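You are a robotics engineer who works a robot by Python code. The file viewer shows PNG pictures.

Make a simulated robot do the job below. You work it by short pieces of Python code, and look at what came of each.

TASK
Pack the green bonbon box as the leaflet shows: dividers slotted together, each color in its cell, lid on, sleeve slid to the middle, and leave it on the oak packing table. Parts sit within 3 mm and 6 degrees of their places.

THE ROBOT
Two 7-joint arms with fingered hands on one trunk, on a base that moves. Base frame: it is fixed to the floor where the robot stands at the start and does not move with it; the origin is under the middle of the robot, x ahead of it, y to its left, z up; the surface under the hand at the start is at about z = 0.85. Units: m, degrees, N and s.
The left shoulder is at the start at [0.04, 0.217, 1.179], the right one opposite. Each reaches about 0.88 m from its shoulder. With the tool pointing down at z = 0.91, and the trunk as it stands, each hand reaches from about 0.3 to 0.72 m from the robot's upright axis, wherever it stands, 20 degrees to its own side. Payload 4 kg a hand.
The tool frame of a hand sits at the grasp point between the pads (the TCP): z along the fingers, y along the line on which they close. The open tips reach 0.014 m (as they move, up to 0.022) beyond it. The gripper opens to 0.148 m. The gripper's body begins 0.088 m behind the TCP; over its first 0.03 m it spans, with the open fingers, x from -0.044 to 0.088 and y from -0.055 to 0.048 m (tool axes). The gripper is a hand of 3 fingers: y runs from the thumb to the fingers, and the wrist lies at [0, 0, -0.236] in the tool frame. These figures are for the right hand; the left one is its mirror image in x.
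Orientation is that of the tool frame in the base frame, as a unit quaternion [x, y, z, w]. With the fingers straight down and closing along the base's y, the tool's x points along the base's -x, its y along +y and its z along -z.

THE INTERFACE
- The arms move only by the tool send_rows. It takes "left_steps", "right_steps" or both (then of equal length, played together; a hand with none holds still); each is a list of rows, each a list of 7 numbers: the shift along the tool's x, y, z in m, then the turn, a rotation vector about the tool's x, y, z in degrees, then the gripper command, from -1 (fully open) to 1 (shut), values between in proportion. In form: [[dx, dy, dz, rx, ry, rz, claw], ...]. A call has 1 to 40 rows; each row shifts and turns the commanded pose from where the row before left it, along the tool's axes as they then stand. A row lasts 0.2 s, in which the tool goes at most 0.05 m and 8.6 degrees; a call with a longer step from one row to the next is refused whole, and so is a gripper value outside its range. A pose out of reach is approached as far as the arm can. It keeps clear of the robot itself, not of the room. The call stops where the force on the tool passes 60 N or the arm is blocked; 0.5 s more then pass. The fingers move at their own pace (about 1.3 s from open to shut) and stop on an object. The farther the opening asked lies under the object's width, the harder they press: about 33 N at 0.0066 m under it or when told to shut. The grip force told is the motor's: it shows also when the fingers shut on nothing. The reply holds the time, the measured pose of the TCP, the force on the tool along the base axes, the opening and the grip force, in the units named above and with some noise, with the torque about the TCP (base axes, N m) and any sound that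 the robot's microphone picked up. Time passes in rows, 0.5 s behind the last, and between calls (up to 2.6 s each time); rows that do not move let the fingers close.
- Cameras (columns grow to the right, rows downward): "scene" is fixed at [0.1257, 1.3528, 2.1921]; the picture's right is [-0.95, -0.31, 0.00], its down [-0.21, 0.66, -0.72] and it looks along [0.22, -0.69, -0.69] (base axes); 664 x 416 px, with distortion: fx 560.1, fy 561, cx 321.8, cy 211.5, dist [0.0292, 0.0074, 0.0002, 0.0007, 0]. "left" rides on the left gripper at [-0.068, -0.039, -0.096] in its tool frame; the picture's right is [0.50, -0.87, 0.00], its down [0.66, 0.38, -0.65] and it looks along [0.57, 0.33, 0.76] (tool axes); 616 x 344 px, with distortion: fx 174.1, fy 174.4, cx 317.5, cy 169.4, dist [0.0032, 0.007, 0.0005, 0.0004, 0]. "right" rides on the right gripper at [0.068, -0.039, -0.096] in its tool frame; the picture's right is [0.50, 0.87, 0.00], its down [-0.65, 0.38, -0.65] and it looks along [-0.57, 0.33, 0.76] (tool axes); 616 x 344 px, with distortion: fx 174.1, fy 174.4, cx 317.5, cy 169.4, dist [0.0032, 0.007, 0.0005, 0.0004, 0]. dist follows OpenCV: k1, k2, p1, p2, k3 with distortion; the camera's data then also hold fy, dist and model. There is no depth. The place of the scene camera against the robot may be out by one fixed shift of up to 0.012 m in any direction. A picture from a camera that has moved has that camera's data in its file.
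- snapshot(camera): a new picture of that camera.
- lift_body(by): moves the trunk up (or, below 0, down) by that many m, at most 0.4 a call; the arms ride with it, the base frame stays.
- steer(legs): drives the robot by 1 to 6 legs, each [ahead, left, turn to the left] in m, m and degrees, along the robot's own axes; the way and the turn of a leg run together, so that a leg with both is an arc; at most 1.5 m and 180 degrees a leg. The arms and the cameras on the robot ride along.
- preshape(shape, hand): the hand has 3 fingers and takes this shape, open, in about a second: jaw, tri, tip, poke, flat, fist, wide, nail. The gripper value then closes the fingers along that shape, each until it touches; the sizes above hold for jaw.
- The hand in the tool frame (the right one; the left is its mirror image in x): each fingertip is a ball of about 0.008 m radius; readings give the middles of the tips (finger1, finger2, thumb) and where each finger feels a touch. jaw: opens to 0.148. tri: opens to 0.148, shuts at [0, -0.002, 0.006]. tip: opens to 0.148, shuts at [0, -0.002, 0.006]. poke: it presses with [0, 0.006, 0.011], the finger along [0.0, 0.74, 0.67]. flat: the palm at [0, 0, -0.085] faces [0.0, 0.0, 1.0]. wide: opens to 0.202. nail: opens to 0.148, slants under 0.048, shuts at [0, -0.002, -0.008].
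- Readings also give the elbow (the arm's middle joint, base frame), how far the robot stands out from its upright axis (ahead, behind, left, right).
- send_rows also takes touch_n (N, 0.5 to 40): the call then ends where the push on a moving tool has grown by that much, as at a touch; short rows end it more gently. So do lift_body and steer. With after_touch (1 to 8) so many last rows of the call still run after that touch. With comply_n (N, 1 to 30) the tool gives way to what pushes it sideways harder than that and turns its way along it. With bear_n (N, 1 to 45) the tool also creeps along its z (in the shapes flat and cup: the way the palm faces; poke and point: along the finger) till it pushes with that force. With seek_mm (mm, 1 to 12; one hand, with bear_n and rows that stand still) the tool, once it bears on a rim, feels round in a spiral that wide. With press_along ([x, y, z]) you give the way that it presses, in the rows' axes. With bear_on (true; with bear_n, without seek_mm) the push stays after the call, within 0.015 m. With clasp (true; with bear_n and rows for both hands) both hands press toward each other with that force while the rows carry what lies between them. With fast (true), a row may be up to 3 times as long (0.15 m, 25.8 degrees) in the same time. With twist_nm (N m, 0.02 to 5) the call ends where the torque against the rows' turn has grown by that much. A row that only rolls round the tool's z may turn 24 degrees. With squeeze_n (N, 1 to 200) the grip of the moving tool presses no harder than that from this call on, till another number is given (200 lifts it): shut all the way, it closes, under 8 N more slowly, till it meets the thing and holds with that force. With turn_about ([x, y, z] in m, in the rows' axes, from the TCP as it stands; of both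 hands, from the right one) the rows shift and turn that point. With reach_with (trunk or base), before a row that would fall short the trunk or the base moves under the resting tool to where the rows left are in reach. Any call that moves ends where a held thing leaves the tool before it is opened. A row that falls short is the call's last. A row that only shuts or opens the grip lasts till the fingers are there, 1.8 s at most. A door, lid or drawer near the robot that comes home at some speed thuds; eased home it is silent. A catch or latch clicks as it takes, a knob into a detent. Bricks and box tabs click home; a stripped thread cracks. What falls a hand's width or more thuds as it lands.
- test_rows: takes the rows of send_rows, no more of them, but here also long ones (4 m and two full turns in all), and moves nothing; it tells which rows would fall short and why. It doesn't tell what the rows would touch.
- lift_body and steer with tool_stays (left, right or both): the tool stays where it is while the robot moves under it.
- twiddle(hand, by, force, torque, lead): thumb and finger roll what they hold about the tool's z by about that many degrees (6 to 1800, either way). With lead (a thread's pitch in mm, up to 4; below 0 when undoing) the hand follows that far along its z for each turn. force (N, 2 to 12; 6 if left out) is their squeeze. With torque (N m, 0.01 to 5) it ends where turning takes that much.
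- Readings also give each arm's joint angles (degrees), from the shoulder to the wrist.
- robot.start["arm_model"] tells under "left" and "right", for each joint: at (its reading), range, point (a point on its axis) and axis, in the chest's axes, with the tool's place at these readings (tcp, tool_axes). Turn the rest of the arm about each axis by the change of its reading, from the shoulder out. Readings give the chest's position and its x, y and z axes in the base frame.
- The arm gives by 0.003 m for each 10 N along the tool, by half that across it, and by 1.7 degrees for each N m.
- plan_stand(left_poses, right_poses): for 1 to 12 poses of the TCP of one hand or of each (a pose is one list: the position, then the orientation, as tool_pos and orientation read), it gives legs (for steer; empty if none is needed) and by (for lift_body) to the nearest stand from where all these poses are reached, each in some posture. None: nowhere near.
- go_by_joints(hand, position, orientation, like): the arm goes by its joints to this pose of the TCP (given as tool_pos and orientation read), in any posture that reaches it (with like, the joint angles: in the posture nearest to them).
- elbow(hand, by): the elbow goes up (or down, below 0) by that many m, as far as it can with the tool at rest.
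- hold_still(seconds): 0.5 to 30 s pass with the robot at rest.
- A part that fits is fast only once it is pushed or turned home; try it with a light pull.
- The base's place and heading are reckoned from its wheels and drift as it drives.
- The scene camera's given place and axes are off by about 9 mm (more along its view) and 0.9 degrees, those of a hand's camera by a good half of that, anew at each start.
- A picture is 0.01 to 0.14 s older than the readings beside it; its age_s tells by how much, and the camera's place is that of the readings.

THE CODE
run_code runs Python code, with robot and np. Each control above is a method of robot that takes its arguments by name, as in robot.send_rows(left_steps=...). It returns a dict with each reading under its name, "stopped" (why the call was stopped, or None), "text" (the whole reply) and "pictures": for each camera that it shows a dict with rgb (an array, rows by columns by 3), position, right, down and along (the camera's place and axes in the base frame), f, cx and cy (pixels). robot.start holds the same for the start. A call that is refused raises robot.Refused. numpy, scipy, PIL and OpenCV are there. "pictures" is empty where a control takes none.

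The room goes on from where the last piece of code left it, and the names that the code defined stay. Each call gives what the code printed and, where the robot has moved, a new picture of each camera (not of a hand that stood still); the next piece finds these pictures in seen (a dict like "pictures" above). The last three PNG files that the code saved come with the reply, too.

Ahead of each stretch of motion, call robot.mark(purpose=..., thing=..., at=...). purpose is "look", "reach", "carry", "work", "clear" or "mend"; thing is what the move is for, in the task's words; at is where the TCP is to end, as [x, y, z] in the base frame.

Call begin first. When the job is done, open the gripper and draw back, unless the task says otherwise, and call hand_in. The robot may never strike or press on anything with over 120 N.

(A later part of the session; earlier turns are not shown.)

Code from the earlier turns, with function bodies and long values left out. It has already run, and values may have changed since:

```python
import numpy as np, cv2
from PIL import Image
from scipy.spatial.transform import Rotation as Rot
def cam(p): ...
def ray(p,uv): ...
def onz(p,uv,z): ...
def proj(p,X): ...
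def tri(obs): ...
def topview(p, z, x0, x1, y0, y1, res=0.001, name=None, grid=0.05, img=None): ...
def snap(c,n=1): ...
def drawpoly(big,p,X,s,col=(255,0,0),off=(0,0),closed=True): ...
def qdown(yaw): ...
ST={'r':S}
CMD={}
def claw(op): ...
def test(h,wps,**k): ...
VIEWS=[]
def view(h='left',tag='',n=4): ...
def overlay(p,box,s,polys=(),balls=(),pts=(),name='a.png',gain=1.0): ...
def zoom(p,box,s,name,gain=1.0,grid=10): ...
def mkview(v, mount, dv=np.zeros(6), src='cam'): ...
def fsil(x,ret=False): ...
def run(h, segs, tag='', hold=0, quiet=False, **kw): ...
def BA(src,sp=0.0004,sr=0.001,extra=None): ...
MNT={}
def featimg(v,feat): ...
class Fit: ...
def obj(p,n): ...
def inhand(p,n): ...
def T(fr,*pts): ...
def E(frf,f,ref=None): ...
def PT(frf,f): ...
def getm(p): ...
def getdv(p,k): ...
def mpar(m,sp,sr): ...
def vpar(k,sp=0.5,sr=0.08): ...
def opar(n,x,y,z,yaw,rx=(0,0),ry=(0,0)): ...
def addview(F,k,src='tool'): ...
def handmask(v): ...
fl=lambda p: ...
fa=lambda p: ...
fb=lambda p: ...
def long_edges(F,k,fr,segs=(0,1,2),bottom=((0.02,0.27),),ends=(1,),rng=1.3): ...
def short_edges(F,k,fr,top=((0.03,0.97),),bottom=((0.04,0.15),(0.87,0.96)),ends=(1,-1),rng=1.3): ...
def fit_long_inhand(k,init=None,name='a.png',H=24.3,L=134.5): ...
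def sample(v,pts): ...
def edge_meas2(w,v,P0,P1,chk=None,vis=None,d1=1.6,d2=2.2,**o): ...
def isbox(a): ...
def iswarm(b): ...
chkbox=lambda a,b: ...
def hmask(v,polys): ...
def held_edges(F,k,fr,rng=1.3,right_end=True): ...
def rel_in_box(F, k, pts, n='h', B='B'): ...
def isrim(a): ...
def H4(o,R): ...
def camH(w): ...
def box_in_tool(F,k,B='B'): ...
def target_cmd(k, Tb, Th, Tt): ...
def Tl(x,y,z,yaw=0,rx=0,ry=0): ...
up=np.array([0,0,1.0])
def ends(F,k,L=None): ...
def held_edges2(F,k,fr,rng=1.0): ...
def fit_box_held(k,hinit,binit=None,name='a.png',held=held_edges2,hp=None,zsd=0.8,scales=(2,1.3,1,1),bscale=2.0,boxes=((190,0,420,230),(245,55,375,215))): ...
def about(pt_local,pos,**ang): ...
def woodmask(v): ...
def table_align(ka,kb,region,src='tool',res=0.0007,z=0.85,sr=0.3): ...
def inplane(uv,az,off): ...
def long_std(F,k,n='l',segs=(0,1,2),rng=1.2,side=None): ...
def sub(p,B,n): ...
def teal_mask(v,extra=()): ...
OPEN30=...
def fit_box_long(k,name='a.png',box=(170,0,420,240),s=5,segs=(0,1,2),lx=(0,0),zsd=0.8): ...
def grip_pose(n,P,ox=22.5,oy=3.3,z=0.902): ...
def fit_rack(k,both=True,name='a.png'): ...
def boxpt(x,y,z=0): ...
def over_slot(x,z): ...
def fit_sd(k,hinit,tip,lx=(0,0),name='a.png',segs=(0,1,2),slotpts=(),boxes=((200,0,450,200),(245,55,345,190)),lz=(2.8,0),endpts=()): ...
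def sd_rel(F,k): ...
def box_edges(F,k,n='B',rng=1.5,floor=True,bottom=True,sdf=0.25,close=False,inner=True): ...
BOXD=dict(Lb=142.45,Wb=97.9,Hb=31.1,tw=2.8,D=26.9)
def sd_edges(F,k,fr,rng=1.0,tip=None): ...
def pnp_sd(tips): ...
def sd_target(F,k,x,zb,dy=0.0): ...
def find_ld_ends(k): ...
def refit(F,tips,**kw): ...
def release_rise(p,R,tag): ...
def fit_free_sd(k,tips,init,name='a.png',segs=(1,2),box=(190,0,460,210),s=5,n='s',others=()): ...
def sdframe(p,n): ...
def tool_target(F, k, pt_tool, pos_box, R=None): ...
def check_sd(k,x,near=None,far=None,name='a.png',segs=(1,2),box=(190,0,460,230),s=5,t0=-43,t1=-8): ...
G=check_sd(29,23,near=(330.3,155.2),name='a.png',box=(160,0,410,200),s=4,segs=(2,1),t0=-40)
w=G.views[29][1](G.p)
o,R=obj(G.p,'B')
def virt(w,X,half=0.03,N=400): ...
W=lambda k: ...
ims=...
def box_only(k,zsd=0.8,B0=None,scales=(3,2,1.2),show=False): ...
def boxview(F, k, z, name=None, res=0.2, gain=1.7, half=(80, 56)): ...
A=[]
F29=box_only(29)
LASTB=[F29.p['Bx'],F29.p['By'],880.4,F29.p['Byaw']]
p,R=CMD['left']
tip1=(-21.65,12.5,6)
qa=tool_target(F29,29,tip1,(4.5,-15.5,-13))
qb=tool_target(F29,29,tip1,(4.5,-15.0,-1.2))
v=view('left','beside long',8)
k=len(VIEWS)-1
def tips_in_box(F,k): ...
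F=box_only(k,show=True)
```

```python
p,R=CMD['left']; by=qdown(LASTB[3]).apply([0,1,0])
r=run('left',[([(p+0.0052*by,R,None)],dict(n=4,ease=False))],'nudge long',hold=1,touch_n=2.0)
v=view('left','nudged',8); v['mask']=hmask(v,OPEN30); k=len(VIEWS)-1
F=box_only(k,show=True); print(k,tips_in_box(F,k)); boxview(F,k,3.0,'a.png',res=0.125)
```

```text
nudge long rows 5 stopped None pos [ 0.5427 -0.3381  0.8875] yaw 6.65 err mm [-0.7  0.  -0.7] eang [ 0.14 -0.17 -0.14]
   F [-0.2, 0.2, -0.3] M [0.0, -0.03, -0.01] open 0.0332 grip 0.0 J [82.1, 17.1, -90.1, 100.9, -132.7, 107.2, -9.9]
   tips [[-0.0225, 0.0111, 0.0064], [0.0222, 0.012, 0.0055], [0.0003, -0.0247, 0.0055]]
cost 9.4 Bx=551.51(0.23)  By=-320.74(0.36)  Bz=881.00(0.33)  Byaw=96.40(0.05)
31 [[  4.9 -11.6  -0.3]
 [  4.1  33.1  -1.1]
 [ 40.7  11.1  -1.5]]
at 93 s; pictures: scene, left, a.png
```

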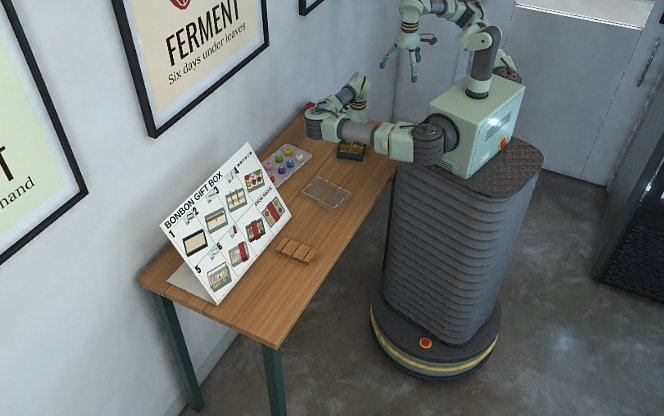

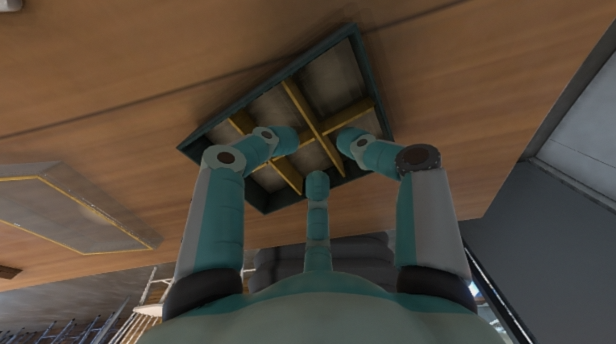

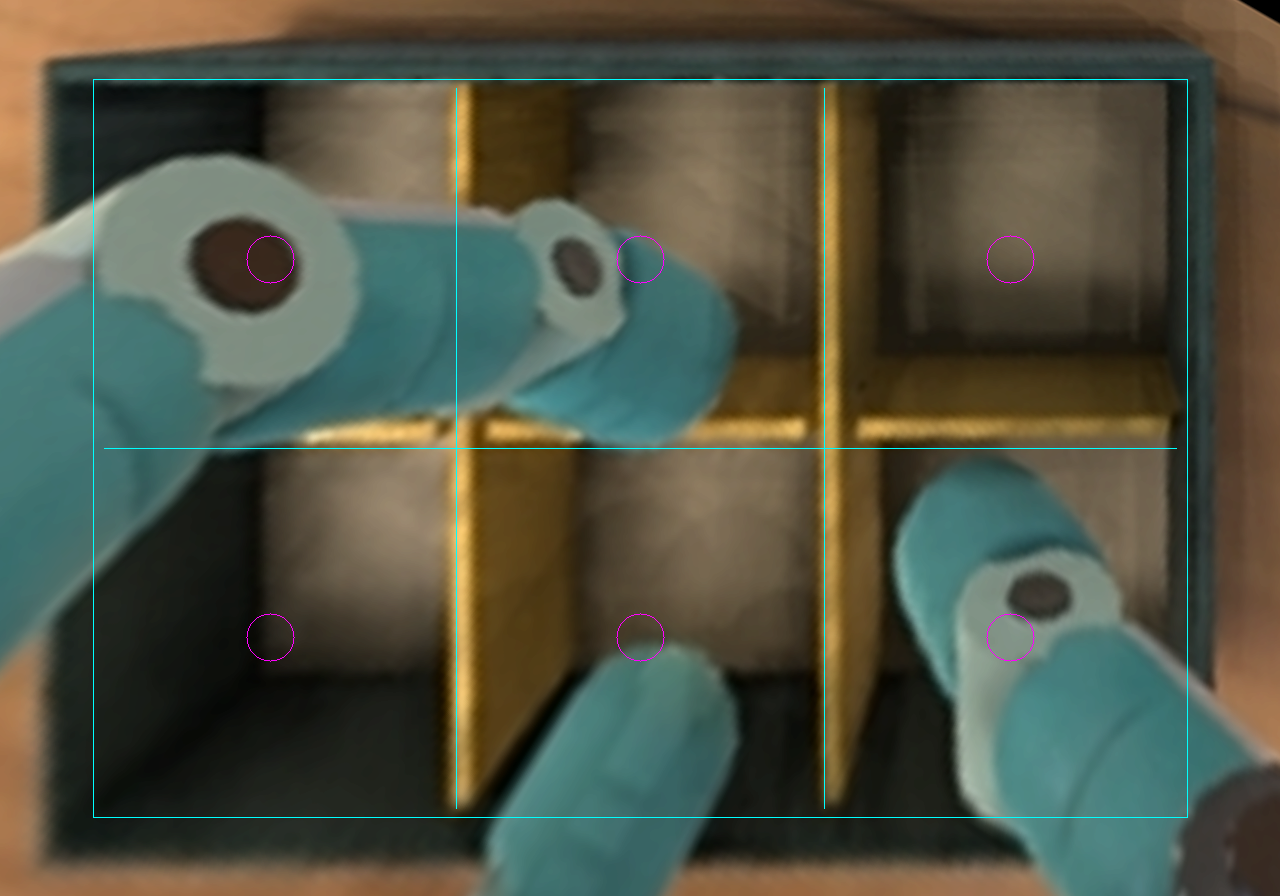

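```python
p,R=CMD['left']
r=run('left',[([(p+0.0023*by,R,None)],dict(n=3,ease=False))],'nudge long 2',hold=1,touch_n=2.0)
v=view('left','nudged2',8); v['mask']=hmask(v,OPEN30); k=len(VIEWS)-1
F=box_only(k,show=True); print(k,tips_in_box(F,k)); boxview(F,k,3.0,'a.png',res=0.125)
```

```text
nudge long 2 rows 4 stopped None pos [ 0.5421 -0.3381  0.8886] yaw 6.65 err mm [1.  0.3 0.4] eang [ 0.14 -0.17 -0.14]
   F [-0.3, 0.1, 0.7] M [0.01, 0.01, 0.0] open 0.0332 grip 0.1 J [82.2, 16.9, -90.0, 101.0, -132.7, 107.3, -9.6]
   tips [[-0.0225, 0.0111, 0.0064], [0.0222, 0.012, 0.0055], [0.0003, -0.0247, 0.0055]]
cost 11.0 Bx=552.54(0.26)  By=-319.77(0.40)  Bz=881.45(0.37)  Byaw=96.42(0.05)
32 [[ 5.5 -9.8 -1. ]
 [ 4.8 34.9 -1.9]
 [41.4 12.9 -2.2]]
at 94 s; pictures: scene, a.png
```

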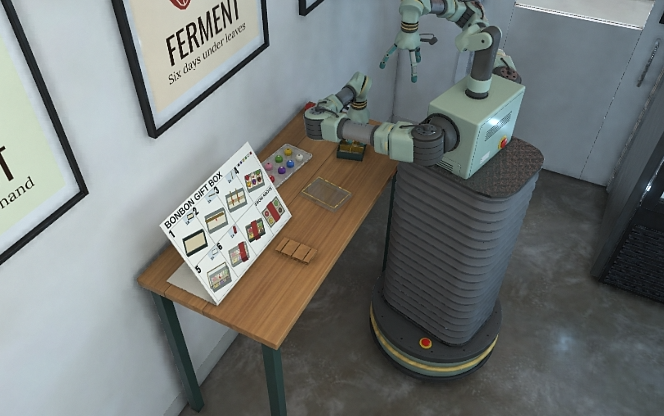

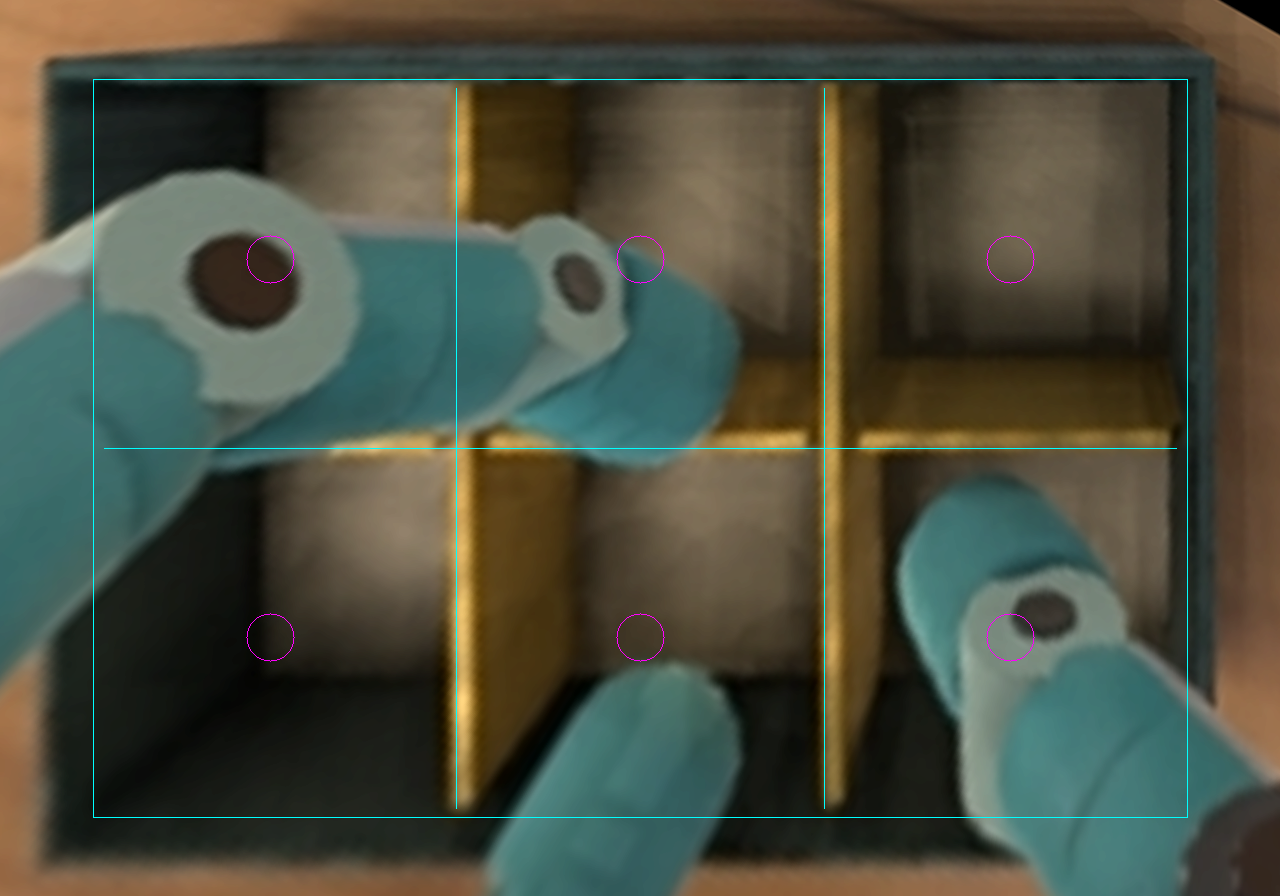

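```python
F32=F; LASTB=[551.7,-320.3,880.5,96.4]
sc=snap('scene',6); s=3
big=cv2.resize(np.clip(sc['rgb']*1.25,0,255).astype(np.uint8),None,fx=s,fy=s,interpolation=cv2.INTER_CUBIC)
U=np.array([np.cos(np.radians(9.2)),-np.sin(np.radians(9.2)),0]); V=np.array([-U[1],U[0],0])
for u,col in [(0.90,(255,0,0)),(0.95,(0,255,0)),(1.0,(0,255,255))]:
    drawpoly(big,sc,[u*U+t*V for t in np.linspace(-1,1.2,20)],s,col,closed=False)
    drawpoly(big,sc,[u*U+t*V+[0,0,0.85] for t in np.linspace(-1,1.2,20)],s,col,closed=False)
Image.fromarray(big[:,:1300]).save('a.png')
for uv in [(139,279),(307,104),(418,133),(276,346)]:
    X=onz(sc,uv,0.85); print('table corner u,v',round(X@U,3),round(X@V,3))
for u in (0.91,0.95):
    for uv in [(153,137),(268,44),(88,195),(302,15)]:
        c,vv=ray(sc,uv); X=c+vv[0]*(u-c@U)/(vv[0]@U); print(u,'frame corner v,z',round(X@V,3),round(X[2],3))
zoom(VIEWS[0],(0,0,200,344),4,'b.png',1.3,20)
```

```text
table corner u,v 0.91 0.634
table corner u,v 0.911 -0.454
table corner u,v 0.412 -0.473
table corner u,v 0.415 0.647
0.91 frame corner v,z 0.438 1.257
0.91 frame corner v,z -0.18 1.254
0.91 frame corner v,z 0.692 1.243
0.91 frame corner v,z -0.428 1.257
0.95 frame corner v,z 0.401 1.22
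0.95 frame corner v,z -0.241 1.216
0.95 frame corner v,z 0.665 1.206
0.95 frame corner v,z -0.499 1.22
at 94 s; pictures: a.png, b.png
```

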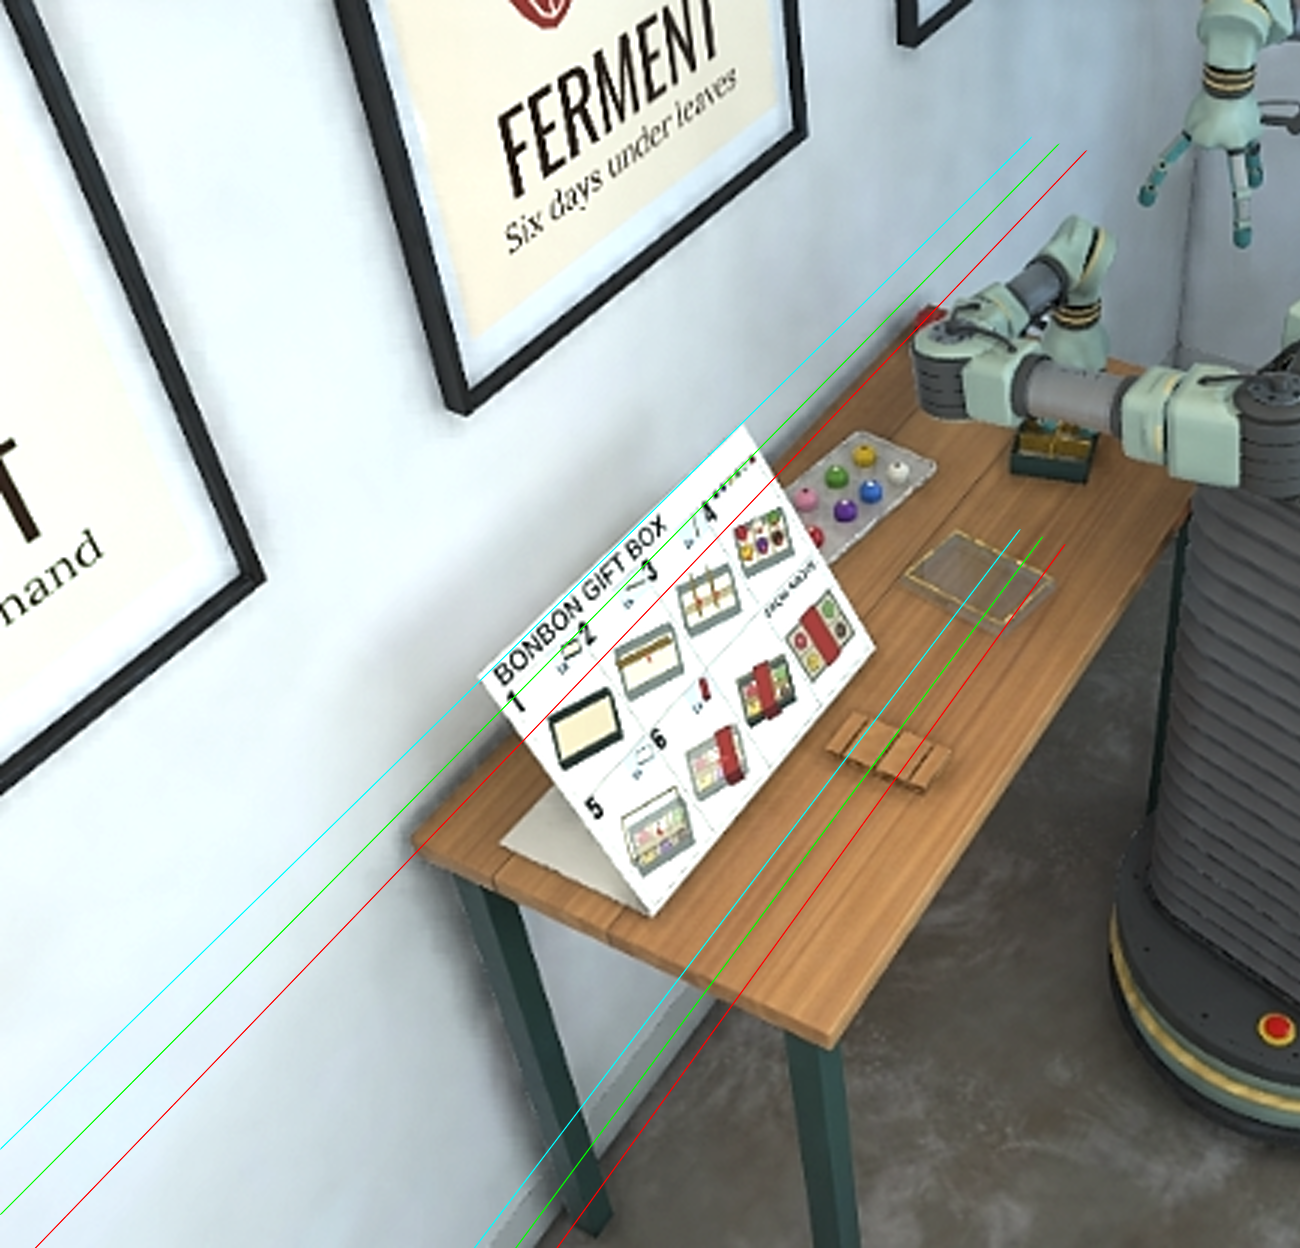

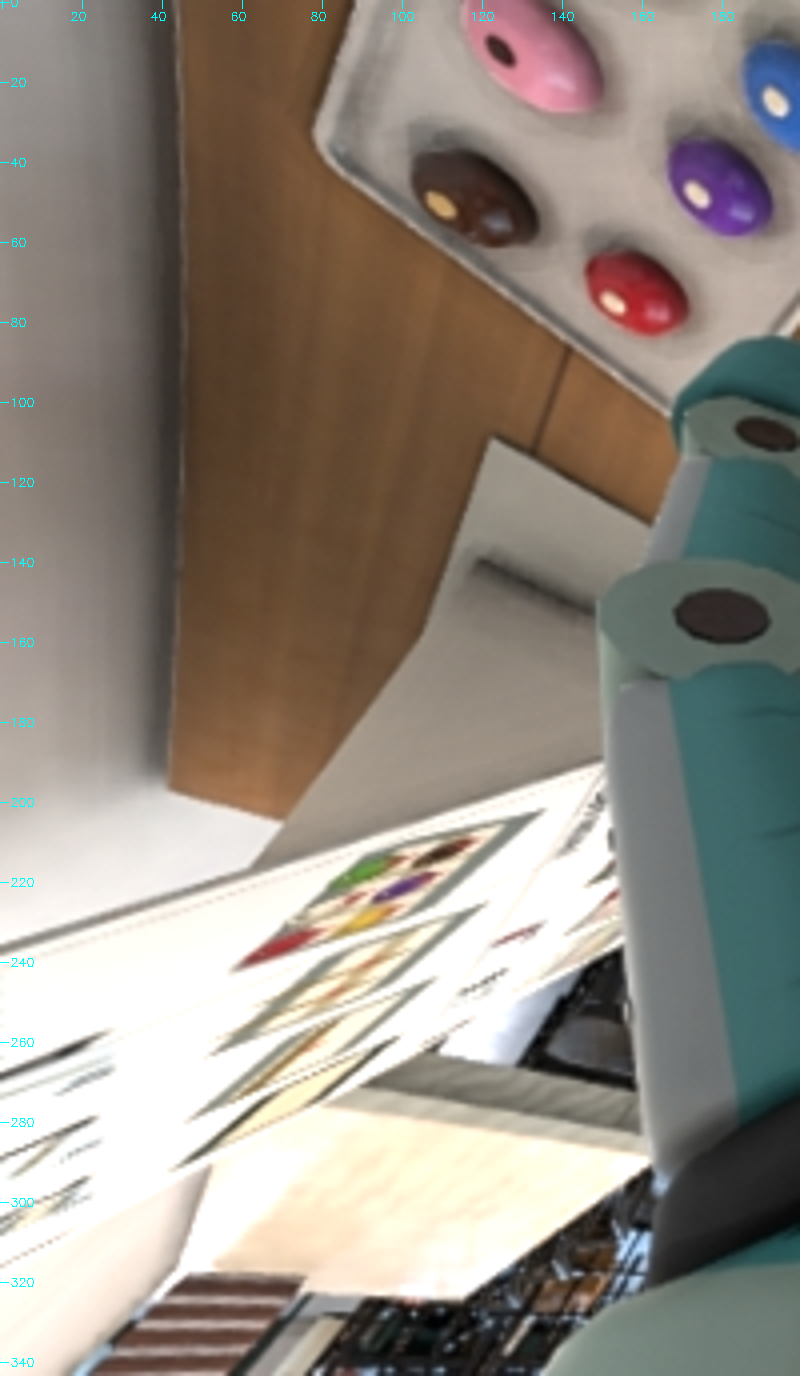

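```python
ims=[topview(W(k),0.86,0.66,0.89,-0.28,0.02,res=0.0005,grid=0.02) for k in (0,2,7,14)]
Image.fromarray(np.vstack([np.hstack(ims[:2]),np.hstack(ims[2:])])).save('a.png')
BON={'brown':(0.8283,-0.0402),'red':(0.7788,-0.0397),'pink':(0.812,-0.103),'purple':(0.7582,-0.0985),'blue':(0.7415,-0.1427),'white':(0.7217,-0.1865),'green':(0.793,-0.1568),'yellow':(0.7755,-0.2075)}
```

```text
at 94 s; pictures: a.png
```

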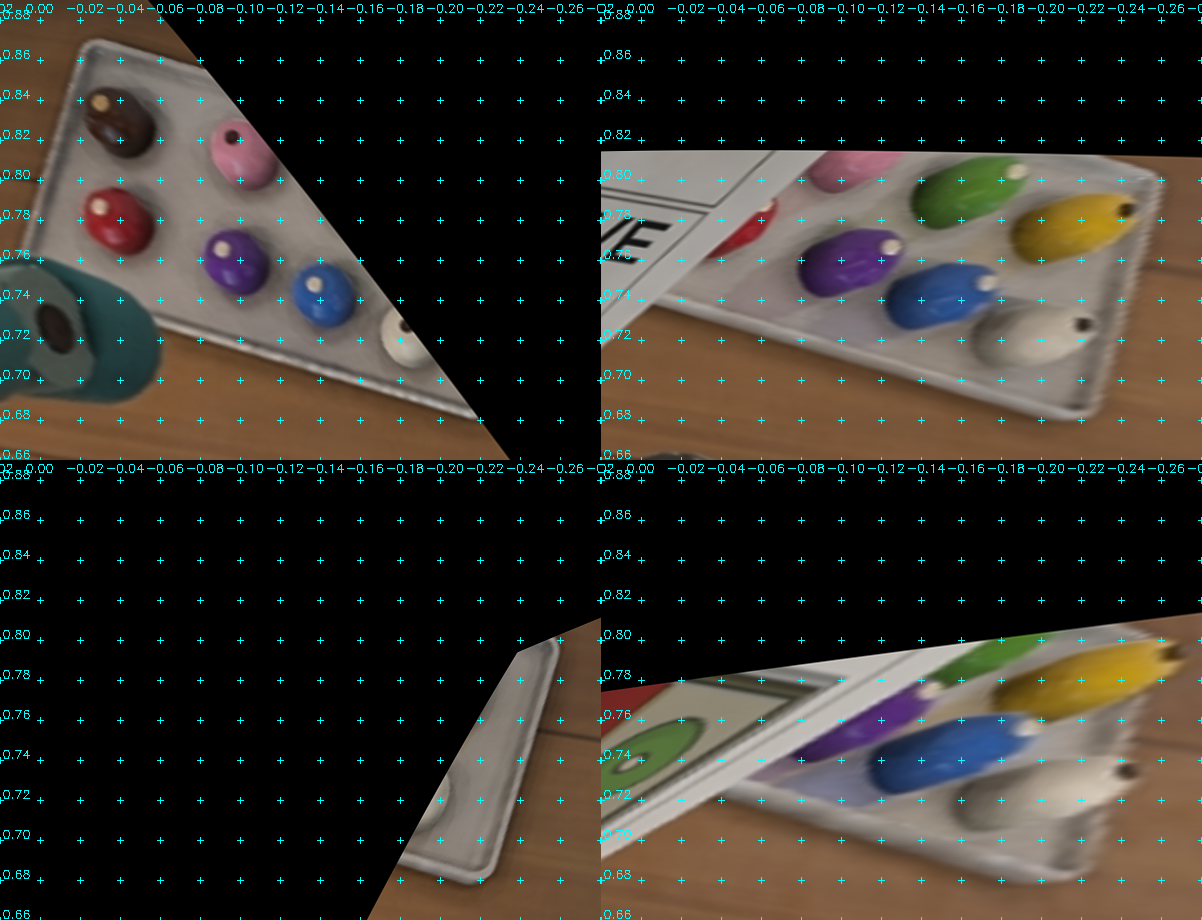

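```python
TR=np.array([(0.871,-0.0245),(0.801,-0.2595),(0.678,-0.2225),(0.748,0.0125)])
def finger_pts(c,yaw,r0,z0):
    out=[]
    for az in (-90,30,150):
        e=qdown(yaw).apply([np.cos(np.radians(az)),np.sin(np.radians(az)),0])
        for t in np.linspace(0,1,6): out.append(np.r_[c,z0]+e*(r0+0.013*t)+[0,0,0.018*t])
    return np.array(out)
def clearance(name,yaw,left,r0=0.027,z0=0.8665):
    P_=finger_pts(BON[name],yaw,r0,z0); d=[]
    for n in left:
        if n==name: continue
        rr=np.linalg.norm(P_[:,:2]-BON[n],axis=1); dz=np.maximum(P_[:,2]-0.8625,0); d.append((np.hypot(rr,dz)-0.0142).min())
    for i in range(4):
        a,b=TR[i],TR[(i+1)%4]; e=(b-a)/np.linalg.norm(b-a); dd=np.abs((P_[:,:2]-a)@[-e[1],e[0]]); d.append((np.hypot(dd,P_[:,2]-0.8585)-0.002).min())
    return (min(d)-0.0093)*1000
left=set(BON)
for n in ['white','yellow','green','purple','red','brown']:
    print(n,[(y,round(clearance(n,y,left),1)) for y in range(-120,1,10)]); left.discard(n)
for n,y in [('white',-30),('yellow',-60),('green',-60),('brown',-70),('red',-50)]:
    t=test('left',[(CMD['left'][0]+0.04*up,None,None),(np.r_[BON[n],0.91],qdown(y),None),(np.r_[BON[n],0.872],qdown(y),None)]); print(n,t.split('\n')[0])
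```

```text
white [(-120, np.float64(-1.7)), (-110, np.float64(-2.0)), (-100, np.float64(-2.0)), (-90, np.float64(-3.7)), (-80, np.float64(-3.9)), (-70, np.float64(-1.7)), (-60, np.float64(2.0)), (-50, np.float64(3.8)), (-40, np.float64(5.2)), (-30, np.float64(3.1)), (-20, np.float64(0.8)), (-10, np.float64(-0.8)), (0, np.float64(-1.7))]
yellow [(-120, np.float64(7.0)), (-110, np.float64(8.5)), (-100, np.float64(5.0)), (-90, np.float64(1.8)), (-80, np.float64(0.5)), (-70, np.float64(1.4)), (-60, np.float64(4.0)), (-50, np.float64(3.4)), (-40, np.float64(3.5)), (-30, np.float64(4.3)), (-20, np.float64(5.8)), (-10, np.float64(6.2)), (0, np.float64(7.0))]
green [(-120, np.float64(2.7)), (-110, np.float64(0.5)), (-100, np.float64(0.6)), (-90, np.float64(2.9)), (-80, np.float64(3.2)), (-70, np.float64(3.3)), (-60, np.float64(2.1)), (-50, np.float64(1.5)), (-40, np.float64(1.6)), (-30, np.float64(2.4)), (-20, np.float64(3.8)), (-10, np.float64(6.0)), (0, np.float64(2.7))]
purple [(-120, np.float64(-0.1)), (-110, np.float64(4.1)), (-100, np.float64(5.4)), (-90, np.float64(6.2)), (-80, np.float64(7.5)), (-70, np.float64(8.4)), (-60, np.float64(7.0)), (-50, np.float64(3.3)), (-40, np.float64(-0.6)), (-30, np.float64(-3.7)), (-20, np.float64(-4.7)), (-10, np.float64(-3.4)), (0, np.float64(-0.1))]
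red [(-120, np.float64(5.8)), (-110, np.float64(7.6)), (-100, np.float64(6.8)), (-90, np.float64(5.6)), (-80, np.float64(5.0)), (-70, np.float64(5.1)), (-60, np.float64(5.3)), (-50, np.float64(1.1)), (-40, np.float64(-1.9)), (-30, np.float64(-2.9)), (-20, np.float64(-1.6)), (-10, np.float64(1.6)), (0, np.float64(5.8))]
brown [(-120, np.float64(-0.2)), (-110, np.float64(-2.0)), (-100, np.float64(-2.9)), (-90, np.float64(-3.2)), (-80, np.float64(-3.3)), (-70, np.float64(-3.3)), (-60, np.float64(-3.2)), (-50, np.float64(-2.7)), (-40, np.float64(-1.5)), (-30, np.float64(0.6)), (-20, np.float64(3.4)), (-10, np.float64(2.4)), (0, np.float64(-0.2))]
white every row is in reach
yellow every row is in reach
green every row is in reach
brown every row is in reach
red every row is in reach
at 94 s; pictures: scene
```

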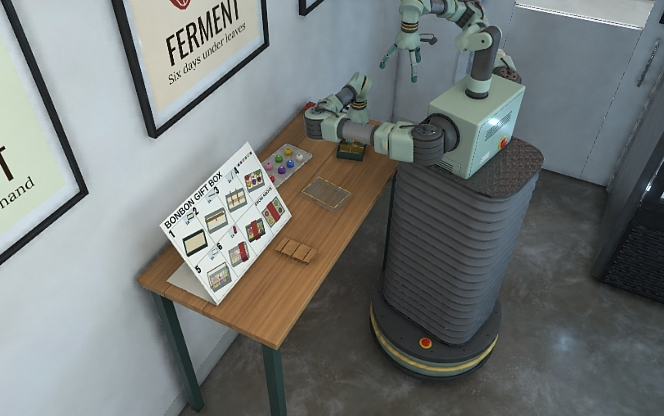

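```python
OPEN38=[[(140,344),(196,168),(199,150),(222,142),(250,131),(254,125),(285,124),(301,136),(301,152),(288,159),(270,160),(243,180),(245,344)],[(303,344),(303,176),(317,169),(331,176),(333,344)],[(333,140),(341,126),(356,124),(377,136),(404,141),(430,143),(443,165),(500,344),(394,344),(397,184),(362,171),(338,152)]]
def approach(name,yaw,z=0.90,first=None):
    p,R=CMD['left']; q=np.r_[BON[name],z]; Rq=qdown(yaw)
    robot.mark(purpose='reach',thing=name+' bonbon',at=[float(q[0]),float(q[1]),0.8725])
    d=q-p; d[2]=0; d/=np.linalg.norm(d)
    Rm=lambda f:R*Rot.from_rotvec((R.inv()*Rq).as_rotvec()*f)
    segs=[] if first is None else [([(first,R,None)],dict(n=2,ease=False))]
    segs+=[([(np.r_[(p+0.03*d)[:2],0.922],Rm(0.12),claw(0.038)),(np.r_[(q-0.03*d)[:2],0.922],Rm(0.92),None),(q+0.006*up,Rq,None)],dict(step=0.04)),([(q,Rq,None)],dict(n=1))]
    r=run('left',segs,'above '+name,hold=1)
    v=view('left','above '+name,6); v['mask']=hmask(v,OPEN38); return len(VIEWS)-1
p,R=CMD['left']
k=approach('white',-43,first=p+0.012*up-0.001*by)
zoom(VIEWS[k],(170,0,470,230),5,'a.png',1.2,20)
```

```text
above white rows 13 stopped None pos [ 0.7221 -0.1867  0.8986] yaw -43.07 err mm [ 0.4 -0.2 -1.4] eang [ 0.06 -0.15 -0.07]
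   F [0.3, 0.3, 0.5] M [0.01, -0.01, 0.01] open 0.0378 grip 0.0 J [91.6, 36.7, -100.4, 84.4, -117.3, 96.4, -91.2]
   tips [[-0.0238, 0.0131, 0.0066], [0.0243, 0.0127, 0.0059], [0.0001, -0.0275, 0.0061]]
at 97 s; pictures: scene, left, a.png
```

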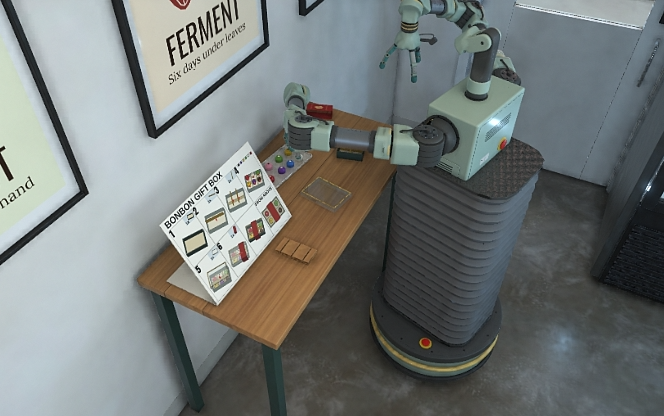

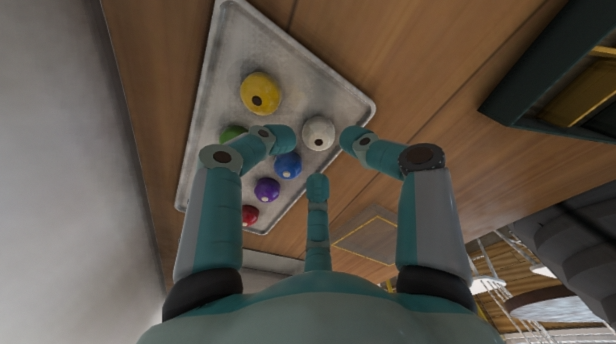

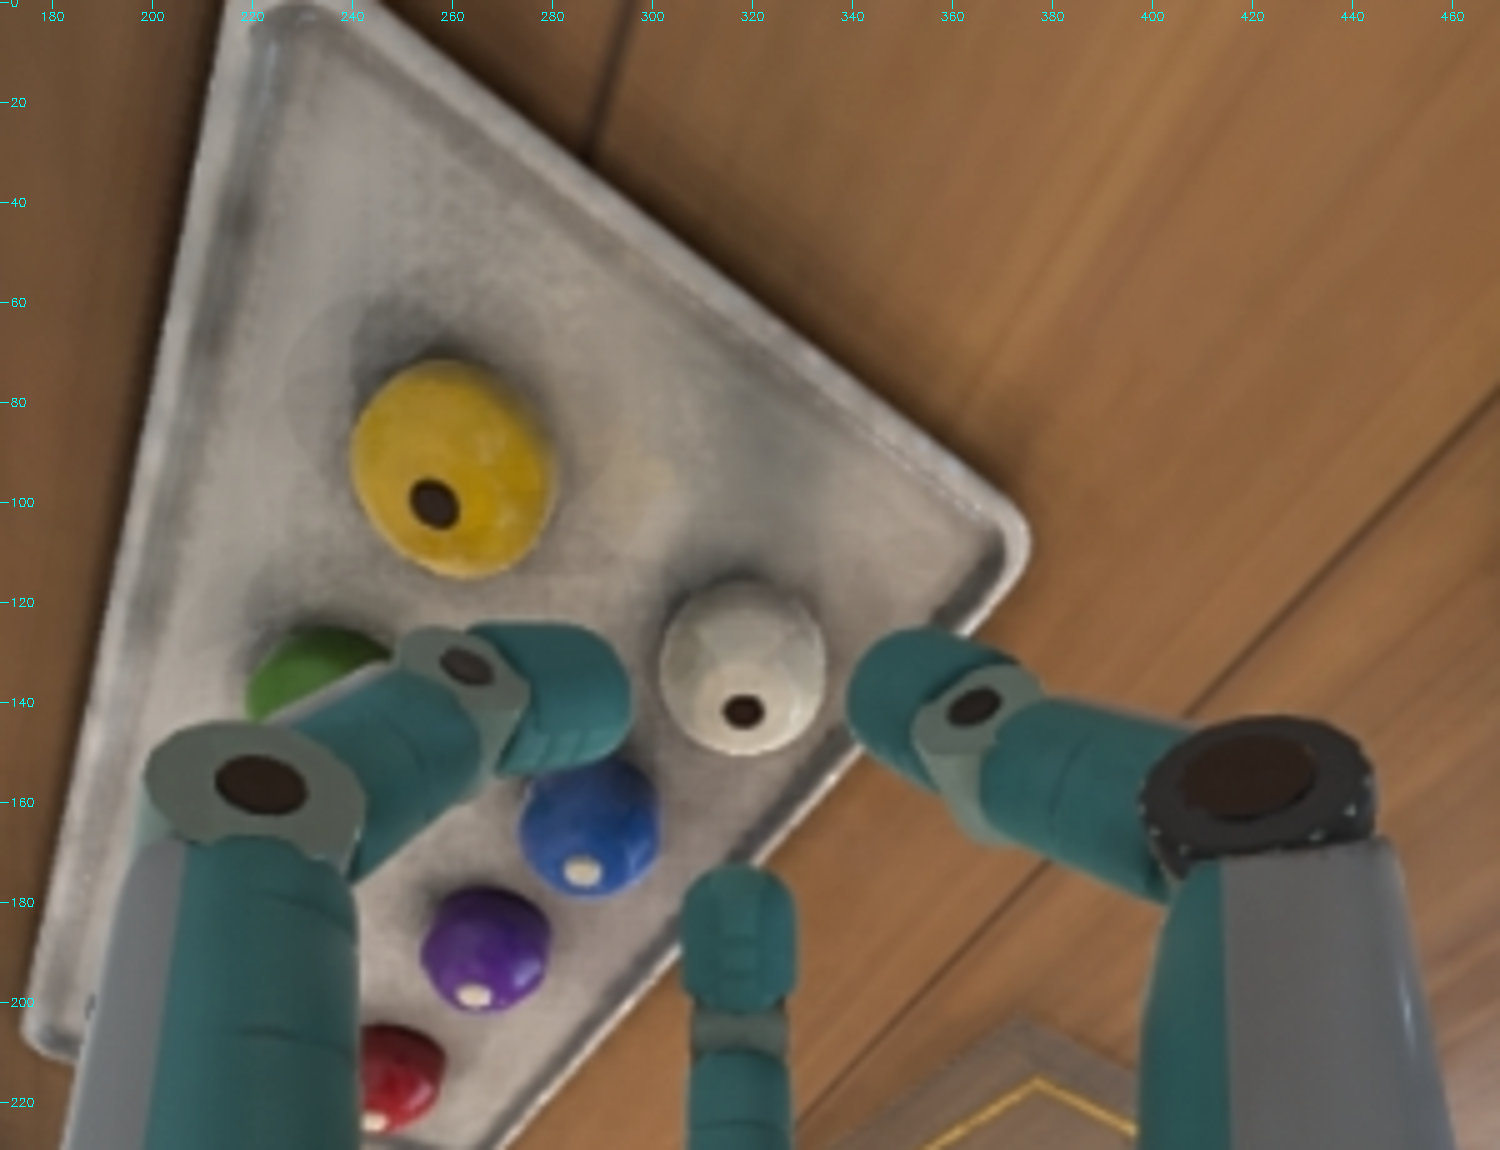

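```python
def dot(v,uv,rad=6,dark=None):
    L=featimg(v,'lum')[0]; uv=np.array(uv,float)
    for it in range(4):
        yy,xx=np.mgrid[int(uv[1])-rad-2:int(uv[1])+rad+3,int(uv[0])-rad-2:int(uv[0])+rad+3]; P_=L[yy,xx]; d=np.hypot(xx-uv[0],yy-uv[1])
        cen=P_[d<1.6].mean(); ring=np.median(P_[(d>rad-0.7)&(d<rad+0.7)]); wgt=np.clip((P_-ring)/(cen-ring)*2.5-0.75,0,1)*(d<rad)
        uv=np.array([(wgt*xx).sum(),(wgt*yy).sum()])/wgt.sum()
    return uv,np.sqrt(wgt.sum()/np.pi)
DOTS={'white':{33:(318.1,141.7),2:(533.9,191.7)},'yellow':{33:(256.3,100.3),2:(586.1,180.0)},'blue':{33:(285.9,173.8),2:(545.2,171),0:(193.5,25)},'purple':{33:(264.4,198.5),2:(556.4,146.6),0:(173.9,48.2)},'red':{33:(244.3,223.6),0:(152.7,75.3)}}
for n,o in DOTS.items():
    X,e=tri([(W(k),uv) for k,uv in o.items()]); print(n,X.round(4),np.round(np.array(e)*1000,1),'on 0.875:',onz(W(33),o[33],0.875).round(4))
uv,rr=dot(VIEWS[33],(318.1,141.7)); print(uv,rr)
def bon_outline(c,zb,R=0.01415,Hc=0.011,Ht=0.022):
    a=np.linspace(0,2*np.pi,40); out=[]
    for h,r_ in [(0,R),(Hc,R),(0.016,0.0125),(0.0195,0.009),(Ht,0.0035)]: out.append((np.c_[c[0]+r_*np.cos(a),c[1]+r_*np.sin(a),np.full(40,zb+h)],(0,255,255)))
    return out
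w=W(33); polys=[]
for n in ('white','yellow','blue','purple'): polys+=bon_outline(onz(w,DOTS[n][33],0.875),0.853)
overlay(w,(225,60,345,215),7,polys=polys,name='a.png',gain=1.2)
```

```text
white [ 0.7221 -0.1892  0.8752] [0.4 0.4] on 0.875: [ 0.7225 -0.189   0.875 ]
yellow [ 0.775 -0.209  0.875] [0.1 0.1] on 0.875: [ 0.7749 -0.209   0.875 ]
blue [ 0.7415 -0.1436  0.8752] [1.1 0.6 1.1] on 0.875: [ 0.7419 -0.1449  0.875 ]
purple [ 0.758  -0.0995  0.8752] [1.1 0.6 1.1] on 0.875: [ 0.7582 -0.101   0.875 ]
red [ 0.779  -0.039   0.8736] [0.6 0.6] on 0.875: [ 0.7781 -0.0423  0.875 ]
[318.26825717 141.87410859] 3.8143034391748247
at 97 s; pictures: a.png
```

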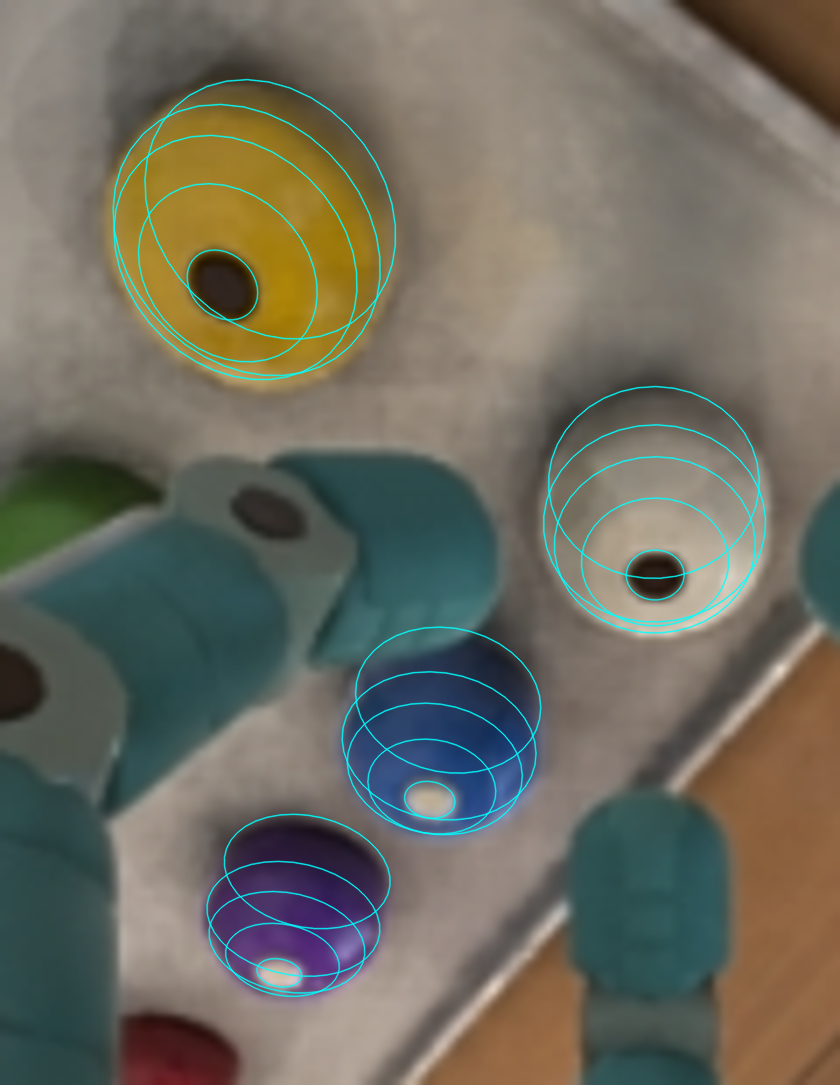

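```python
k=33; w=W(k); v=VIEWS[k]
p,R=v['tool']
tips=p+R.apply(v['tips'])
print(v['tips'],tips)
im=overlay(w,(0,0,616,344),3,polys=bon_outline((0.7225,-0.189),0.853),balls=[(t,0.008) for t in tips],name='a.png',gain=1.3)
Image.fromarray(seen['scene']['rgb']).resize((1328,832),Image.BICUBIC).save('b.png')
print(ST['r']['text'])
```

```text
[[-0.0238  0.0131  0.0066]
 [ 0.0243  0.0127  0.0059]
 [ 0.0001 -0.0275  0.0061]] [[ 0.74844921 -0.19337594  0.89206083]
 [ 0.71303672 -0.16082138  0.89270561]
 [ 0.7032631  -0.20671386  0.89242855]]
t: 97.0
left_tool_pos: [0.7221, -0.1867, 0.8986]
left_orientation: [0.367, 0.93, 0.001, 0.001]
left_wrist_force: [0.3, 0.3, 0.5]
left_moment: [0.01, -0.01, 0.01]
left_opening: 0.0378
left_gripper_force: 0.0
left_shape: jaw
left_fingertips: [[-0.0238, 0.0131, 0.0066], [0.0243, 0.0127, 0.0059], [0.0001, -0.0275, 0.0061]]
left_joint angles: [91.6, 36.7, -100.4, 84.4, -117.3, 96.4, -91.2]
left_elbow: [0.6024, 0.0686, 1.1843]
right_tool_pos: [0.4168, -0.5042, 1.1228]
right_orientation: [0.206, 0.978, 0.0, -0.001]
right_wrist_force: [-0.2, 0.1, -0.1]
right_moment: [-0.01, 0.02, 0.02]
right_opening: 0.148
right_gripper_force: 0.0
right_shape: jaw
right_fingertips: [[0.0712, 0.0414, 0.0066], [-0.0713, 0.0409, 0.0053], [0.0002, -0.0815, 0.0065]]
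right_joint angles: [105.8, 41.0, -75.3, 113.2, -120.4, 137.4, 115.1]
right_elbow: [0.2314, -0.6967, 1.2672]
left joints allow a turn about the tool's z of: [80.0, -290.0]
trunk travel left (down, up): [-0.352, 0.154]
robot x, y, heading: [0.111, -0.1698, -23.8]
stands out: [0.641, 0.276, 0.485, 0.505]
chest position: [0.1186, -0.1713, 1.1784]
chest axes: [[0.915, -0.4033, -0.0048], [0.4033, 0.9151, 0.0], [0.0044, -0.0019, 1.0]]
at 97 s; pictures: a.png, b.png
```

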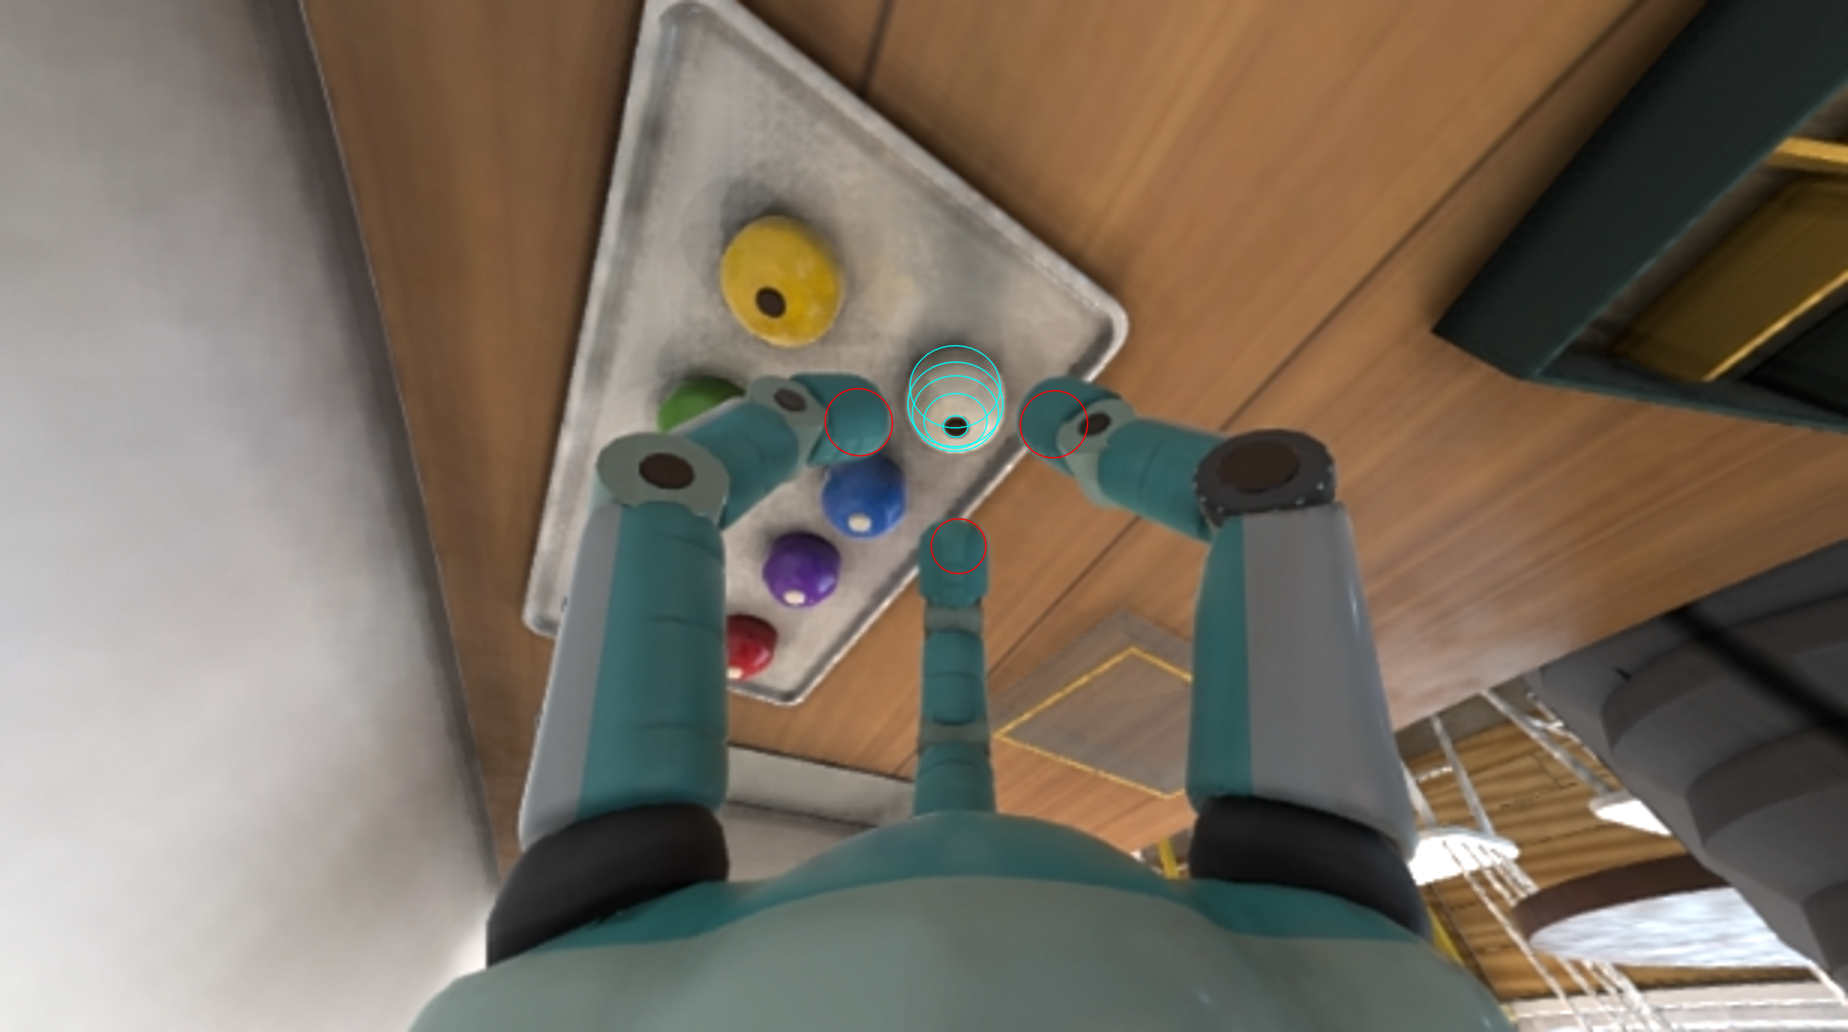

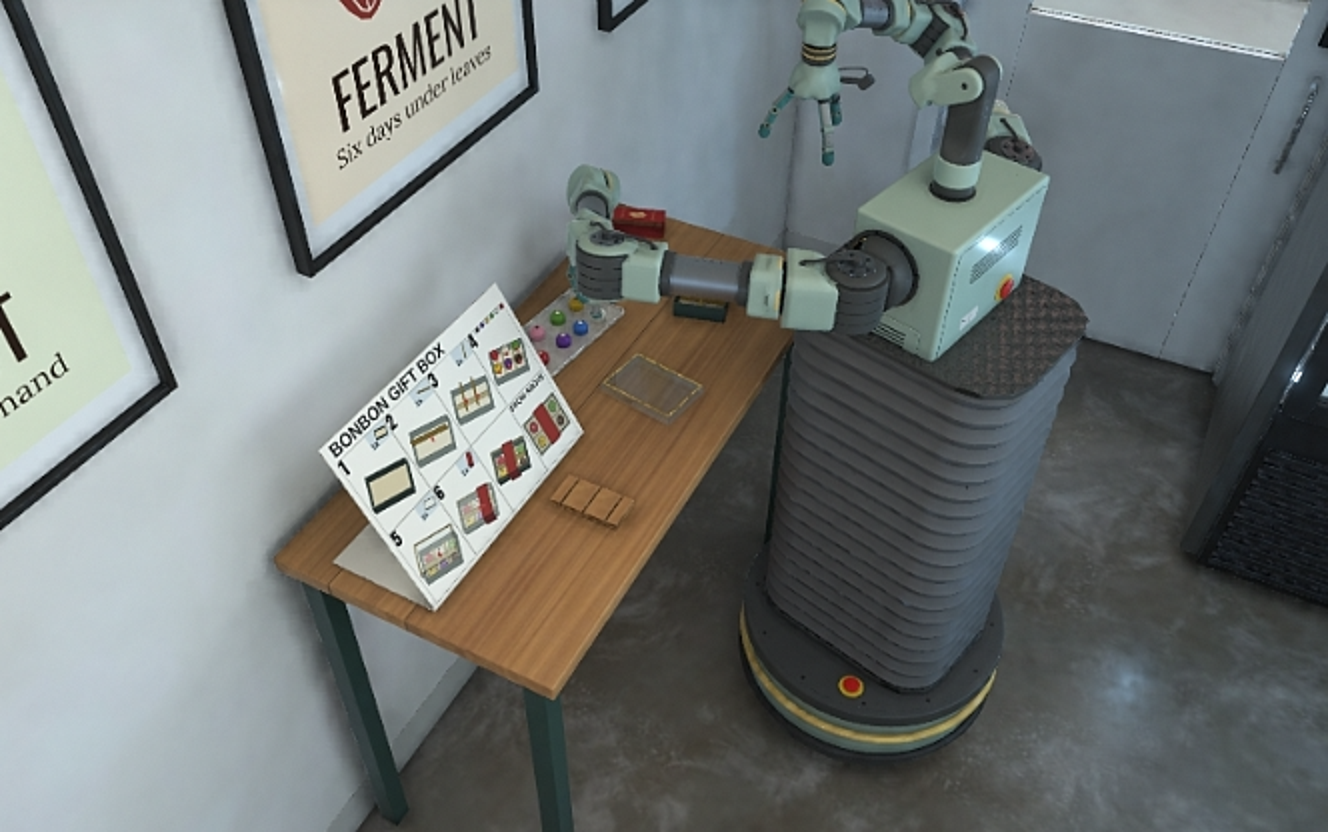

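```python
p,R=CMD['left']
r=run('left',[([(np.array([0.7221,-0.1888,0.888]),R,None),(np.array([0.7221,-0.1888,0.8748]),R,None)],dict(n=4))],'down white',hold=1)
v=view('left','around white',6); k=len(VIEWS)-1; w=W(k)
p,R=v['tool']; tips=p+R.apply(v['tips'])
uv,rad=dot(v,proj(w,[0.7225,-0.189,0.875])[0],rad=8); print(uv,rad,onz(w,uv,0.875),tips.mean(0))
im=overlay(w,(200,60,440,240),6,polys=bon_outline(onz(w,uv,0.875),0.853),balls=[(t,0.008) for t in tips],name='a.png',gain=1.3)
```

```text
down white rows 5 stopped None pos [ 0.7216 -0.1883  0.8745] yaw -43.07 err mm [-0.5  0.5 -0.3] eang [-0.08 -0.21 -0.07]
   F [-0.1, 0.2, -0.7] M [0.0, 0.01, -0.01] open 0.0378 grip 0.0 J [89.0, 36.1, -100.5, 83.7, -118.2, 94.0, -89.9]
   tips [[-0.0238, 0.0131, 0.0066], [0.0243, 0.0127, 0.0059], [0.0001, -0.0275, 0.0061]]
[315.92520512 161.29784826] 4.157250267146238 [ 0.72308033 -0.18809678  0.875     ] [ 0.72109    -0.18858648  0.86829847]
at 98 s; pictures: scene, left, a.png
```

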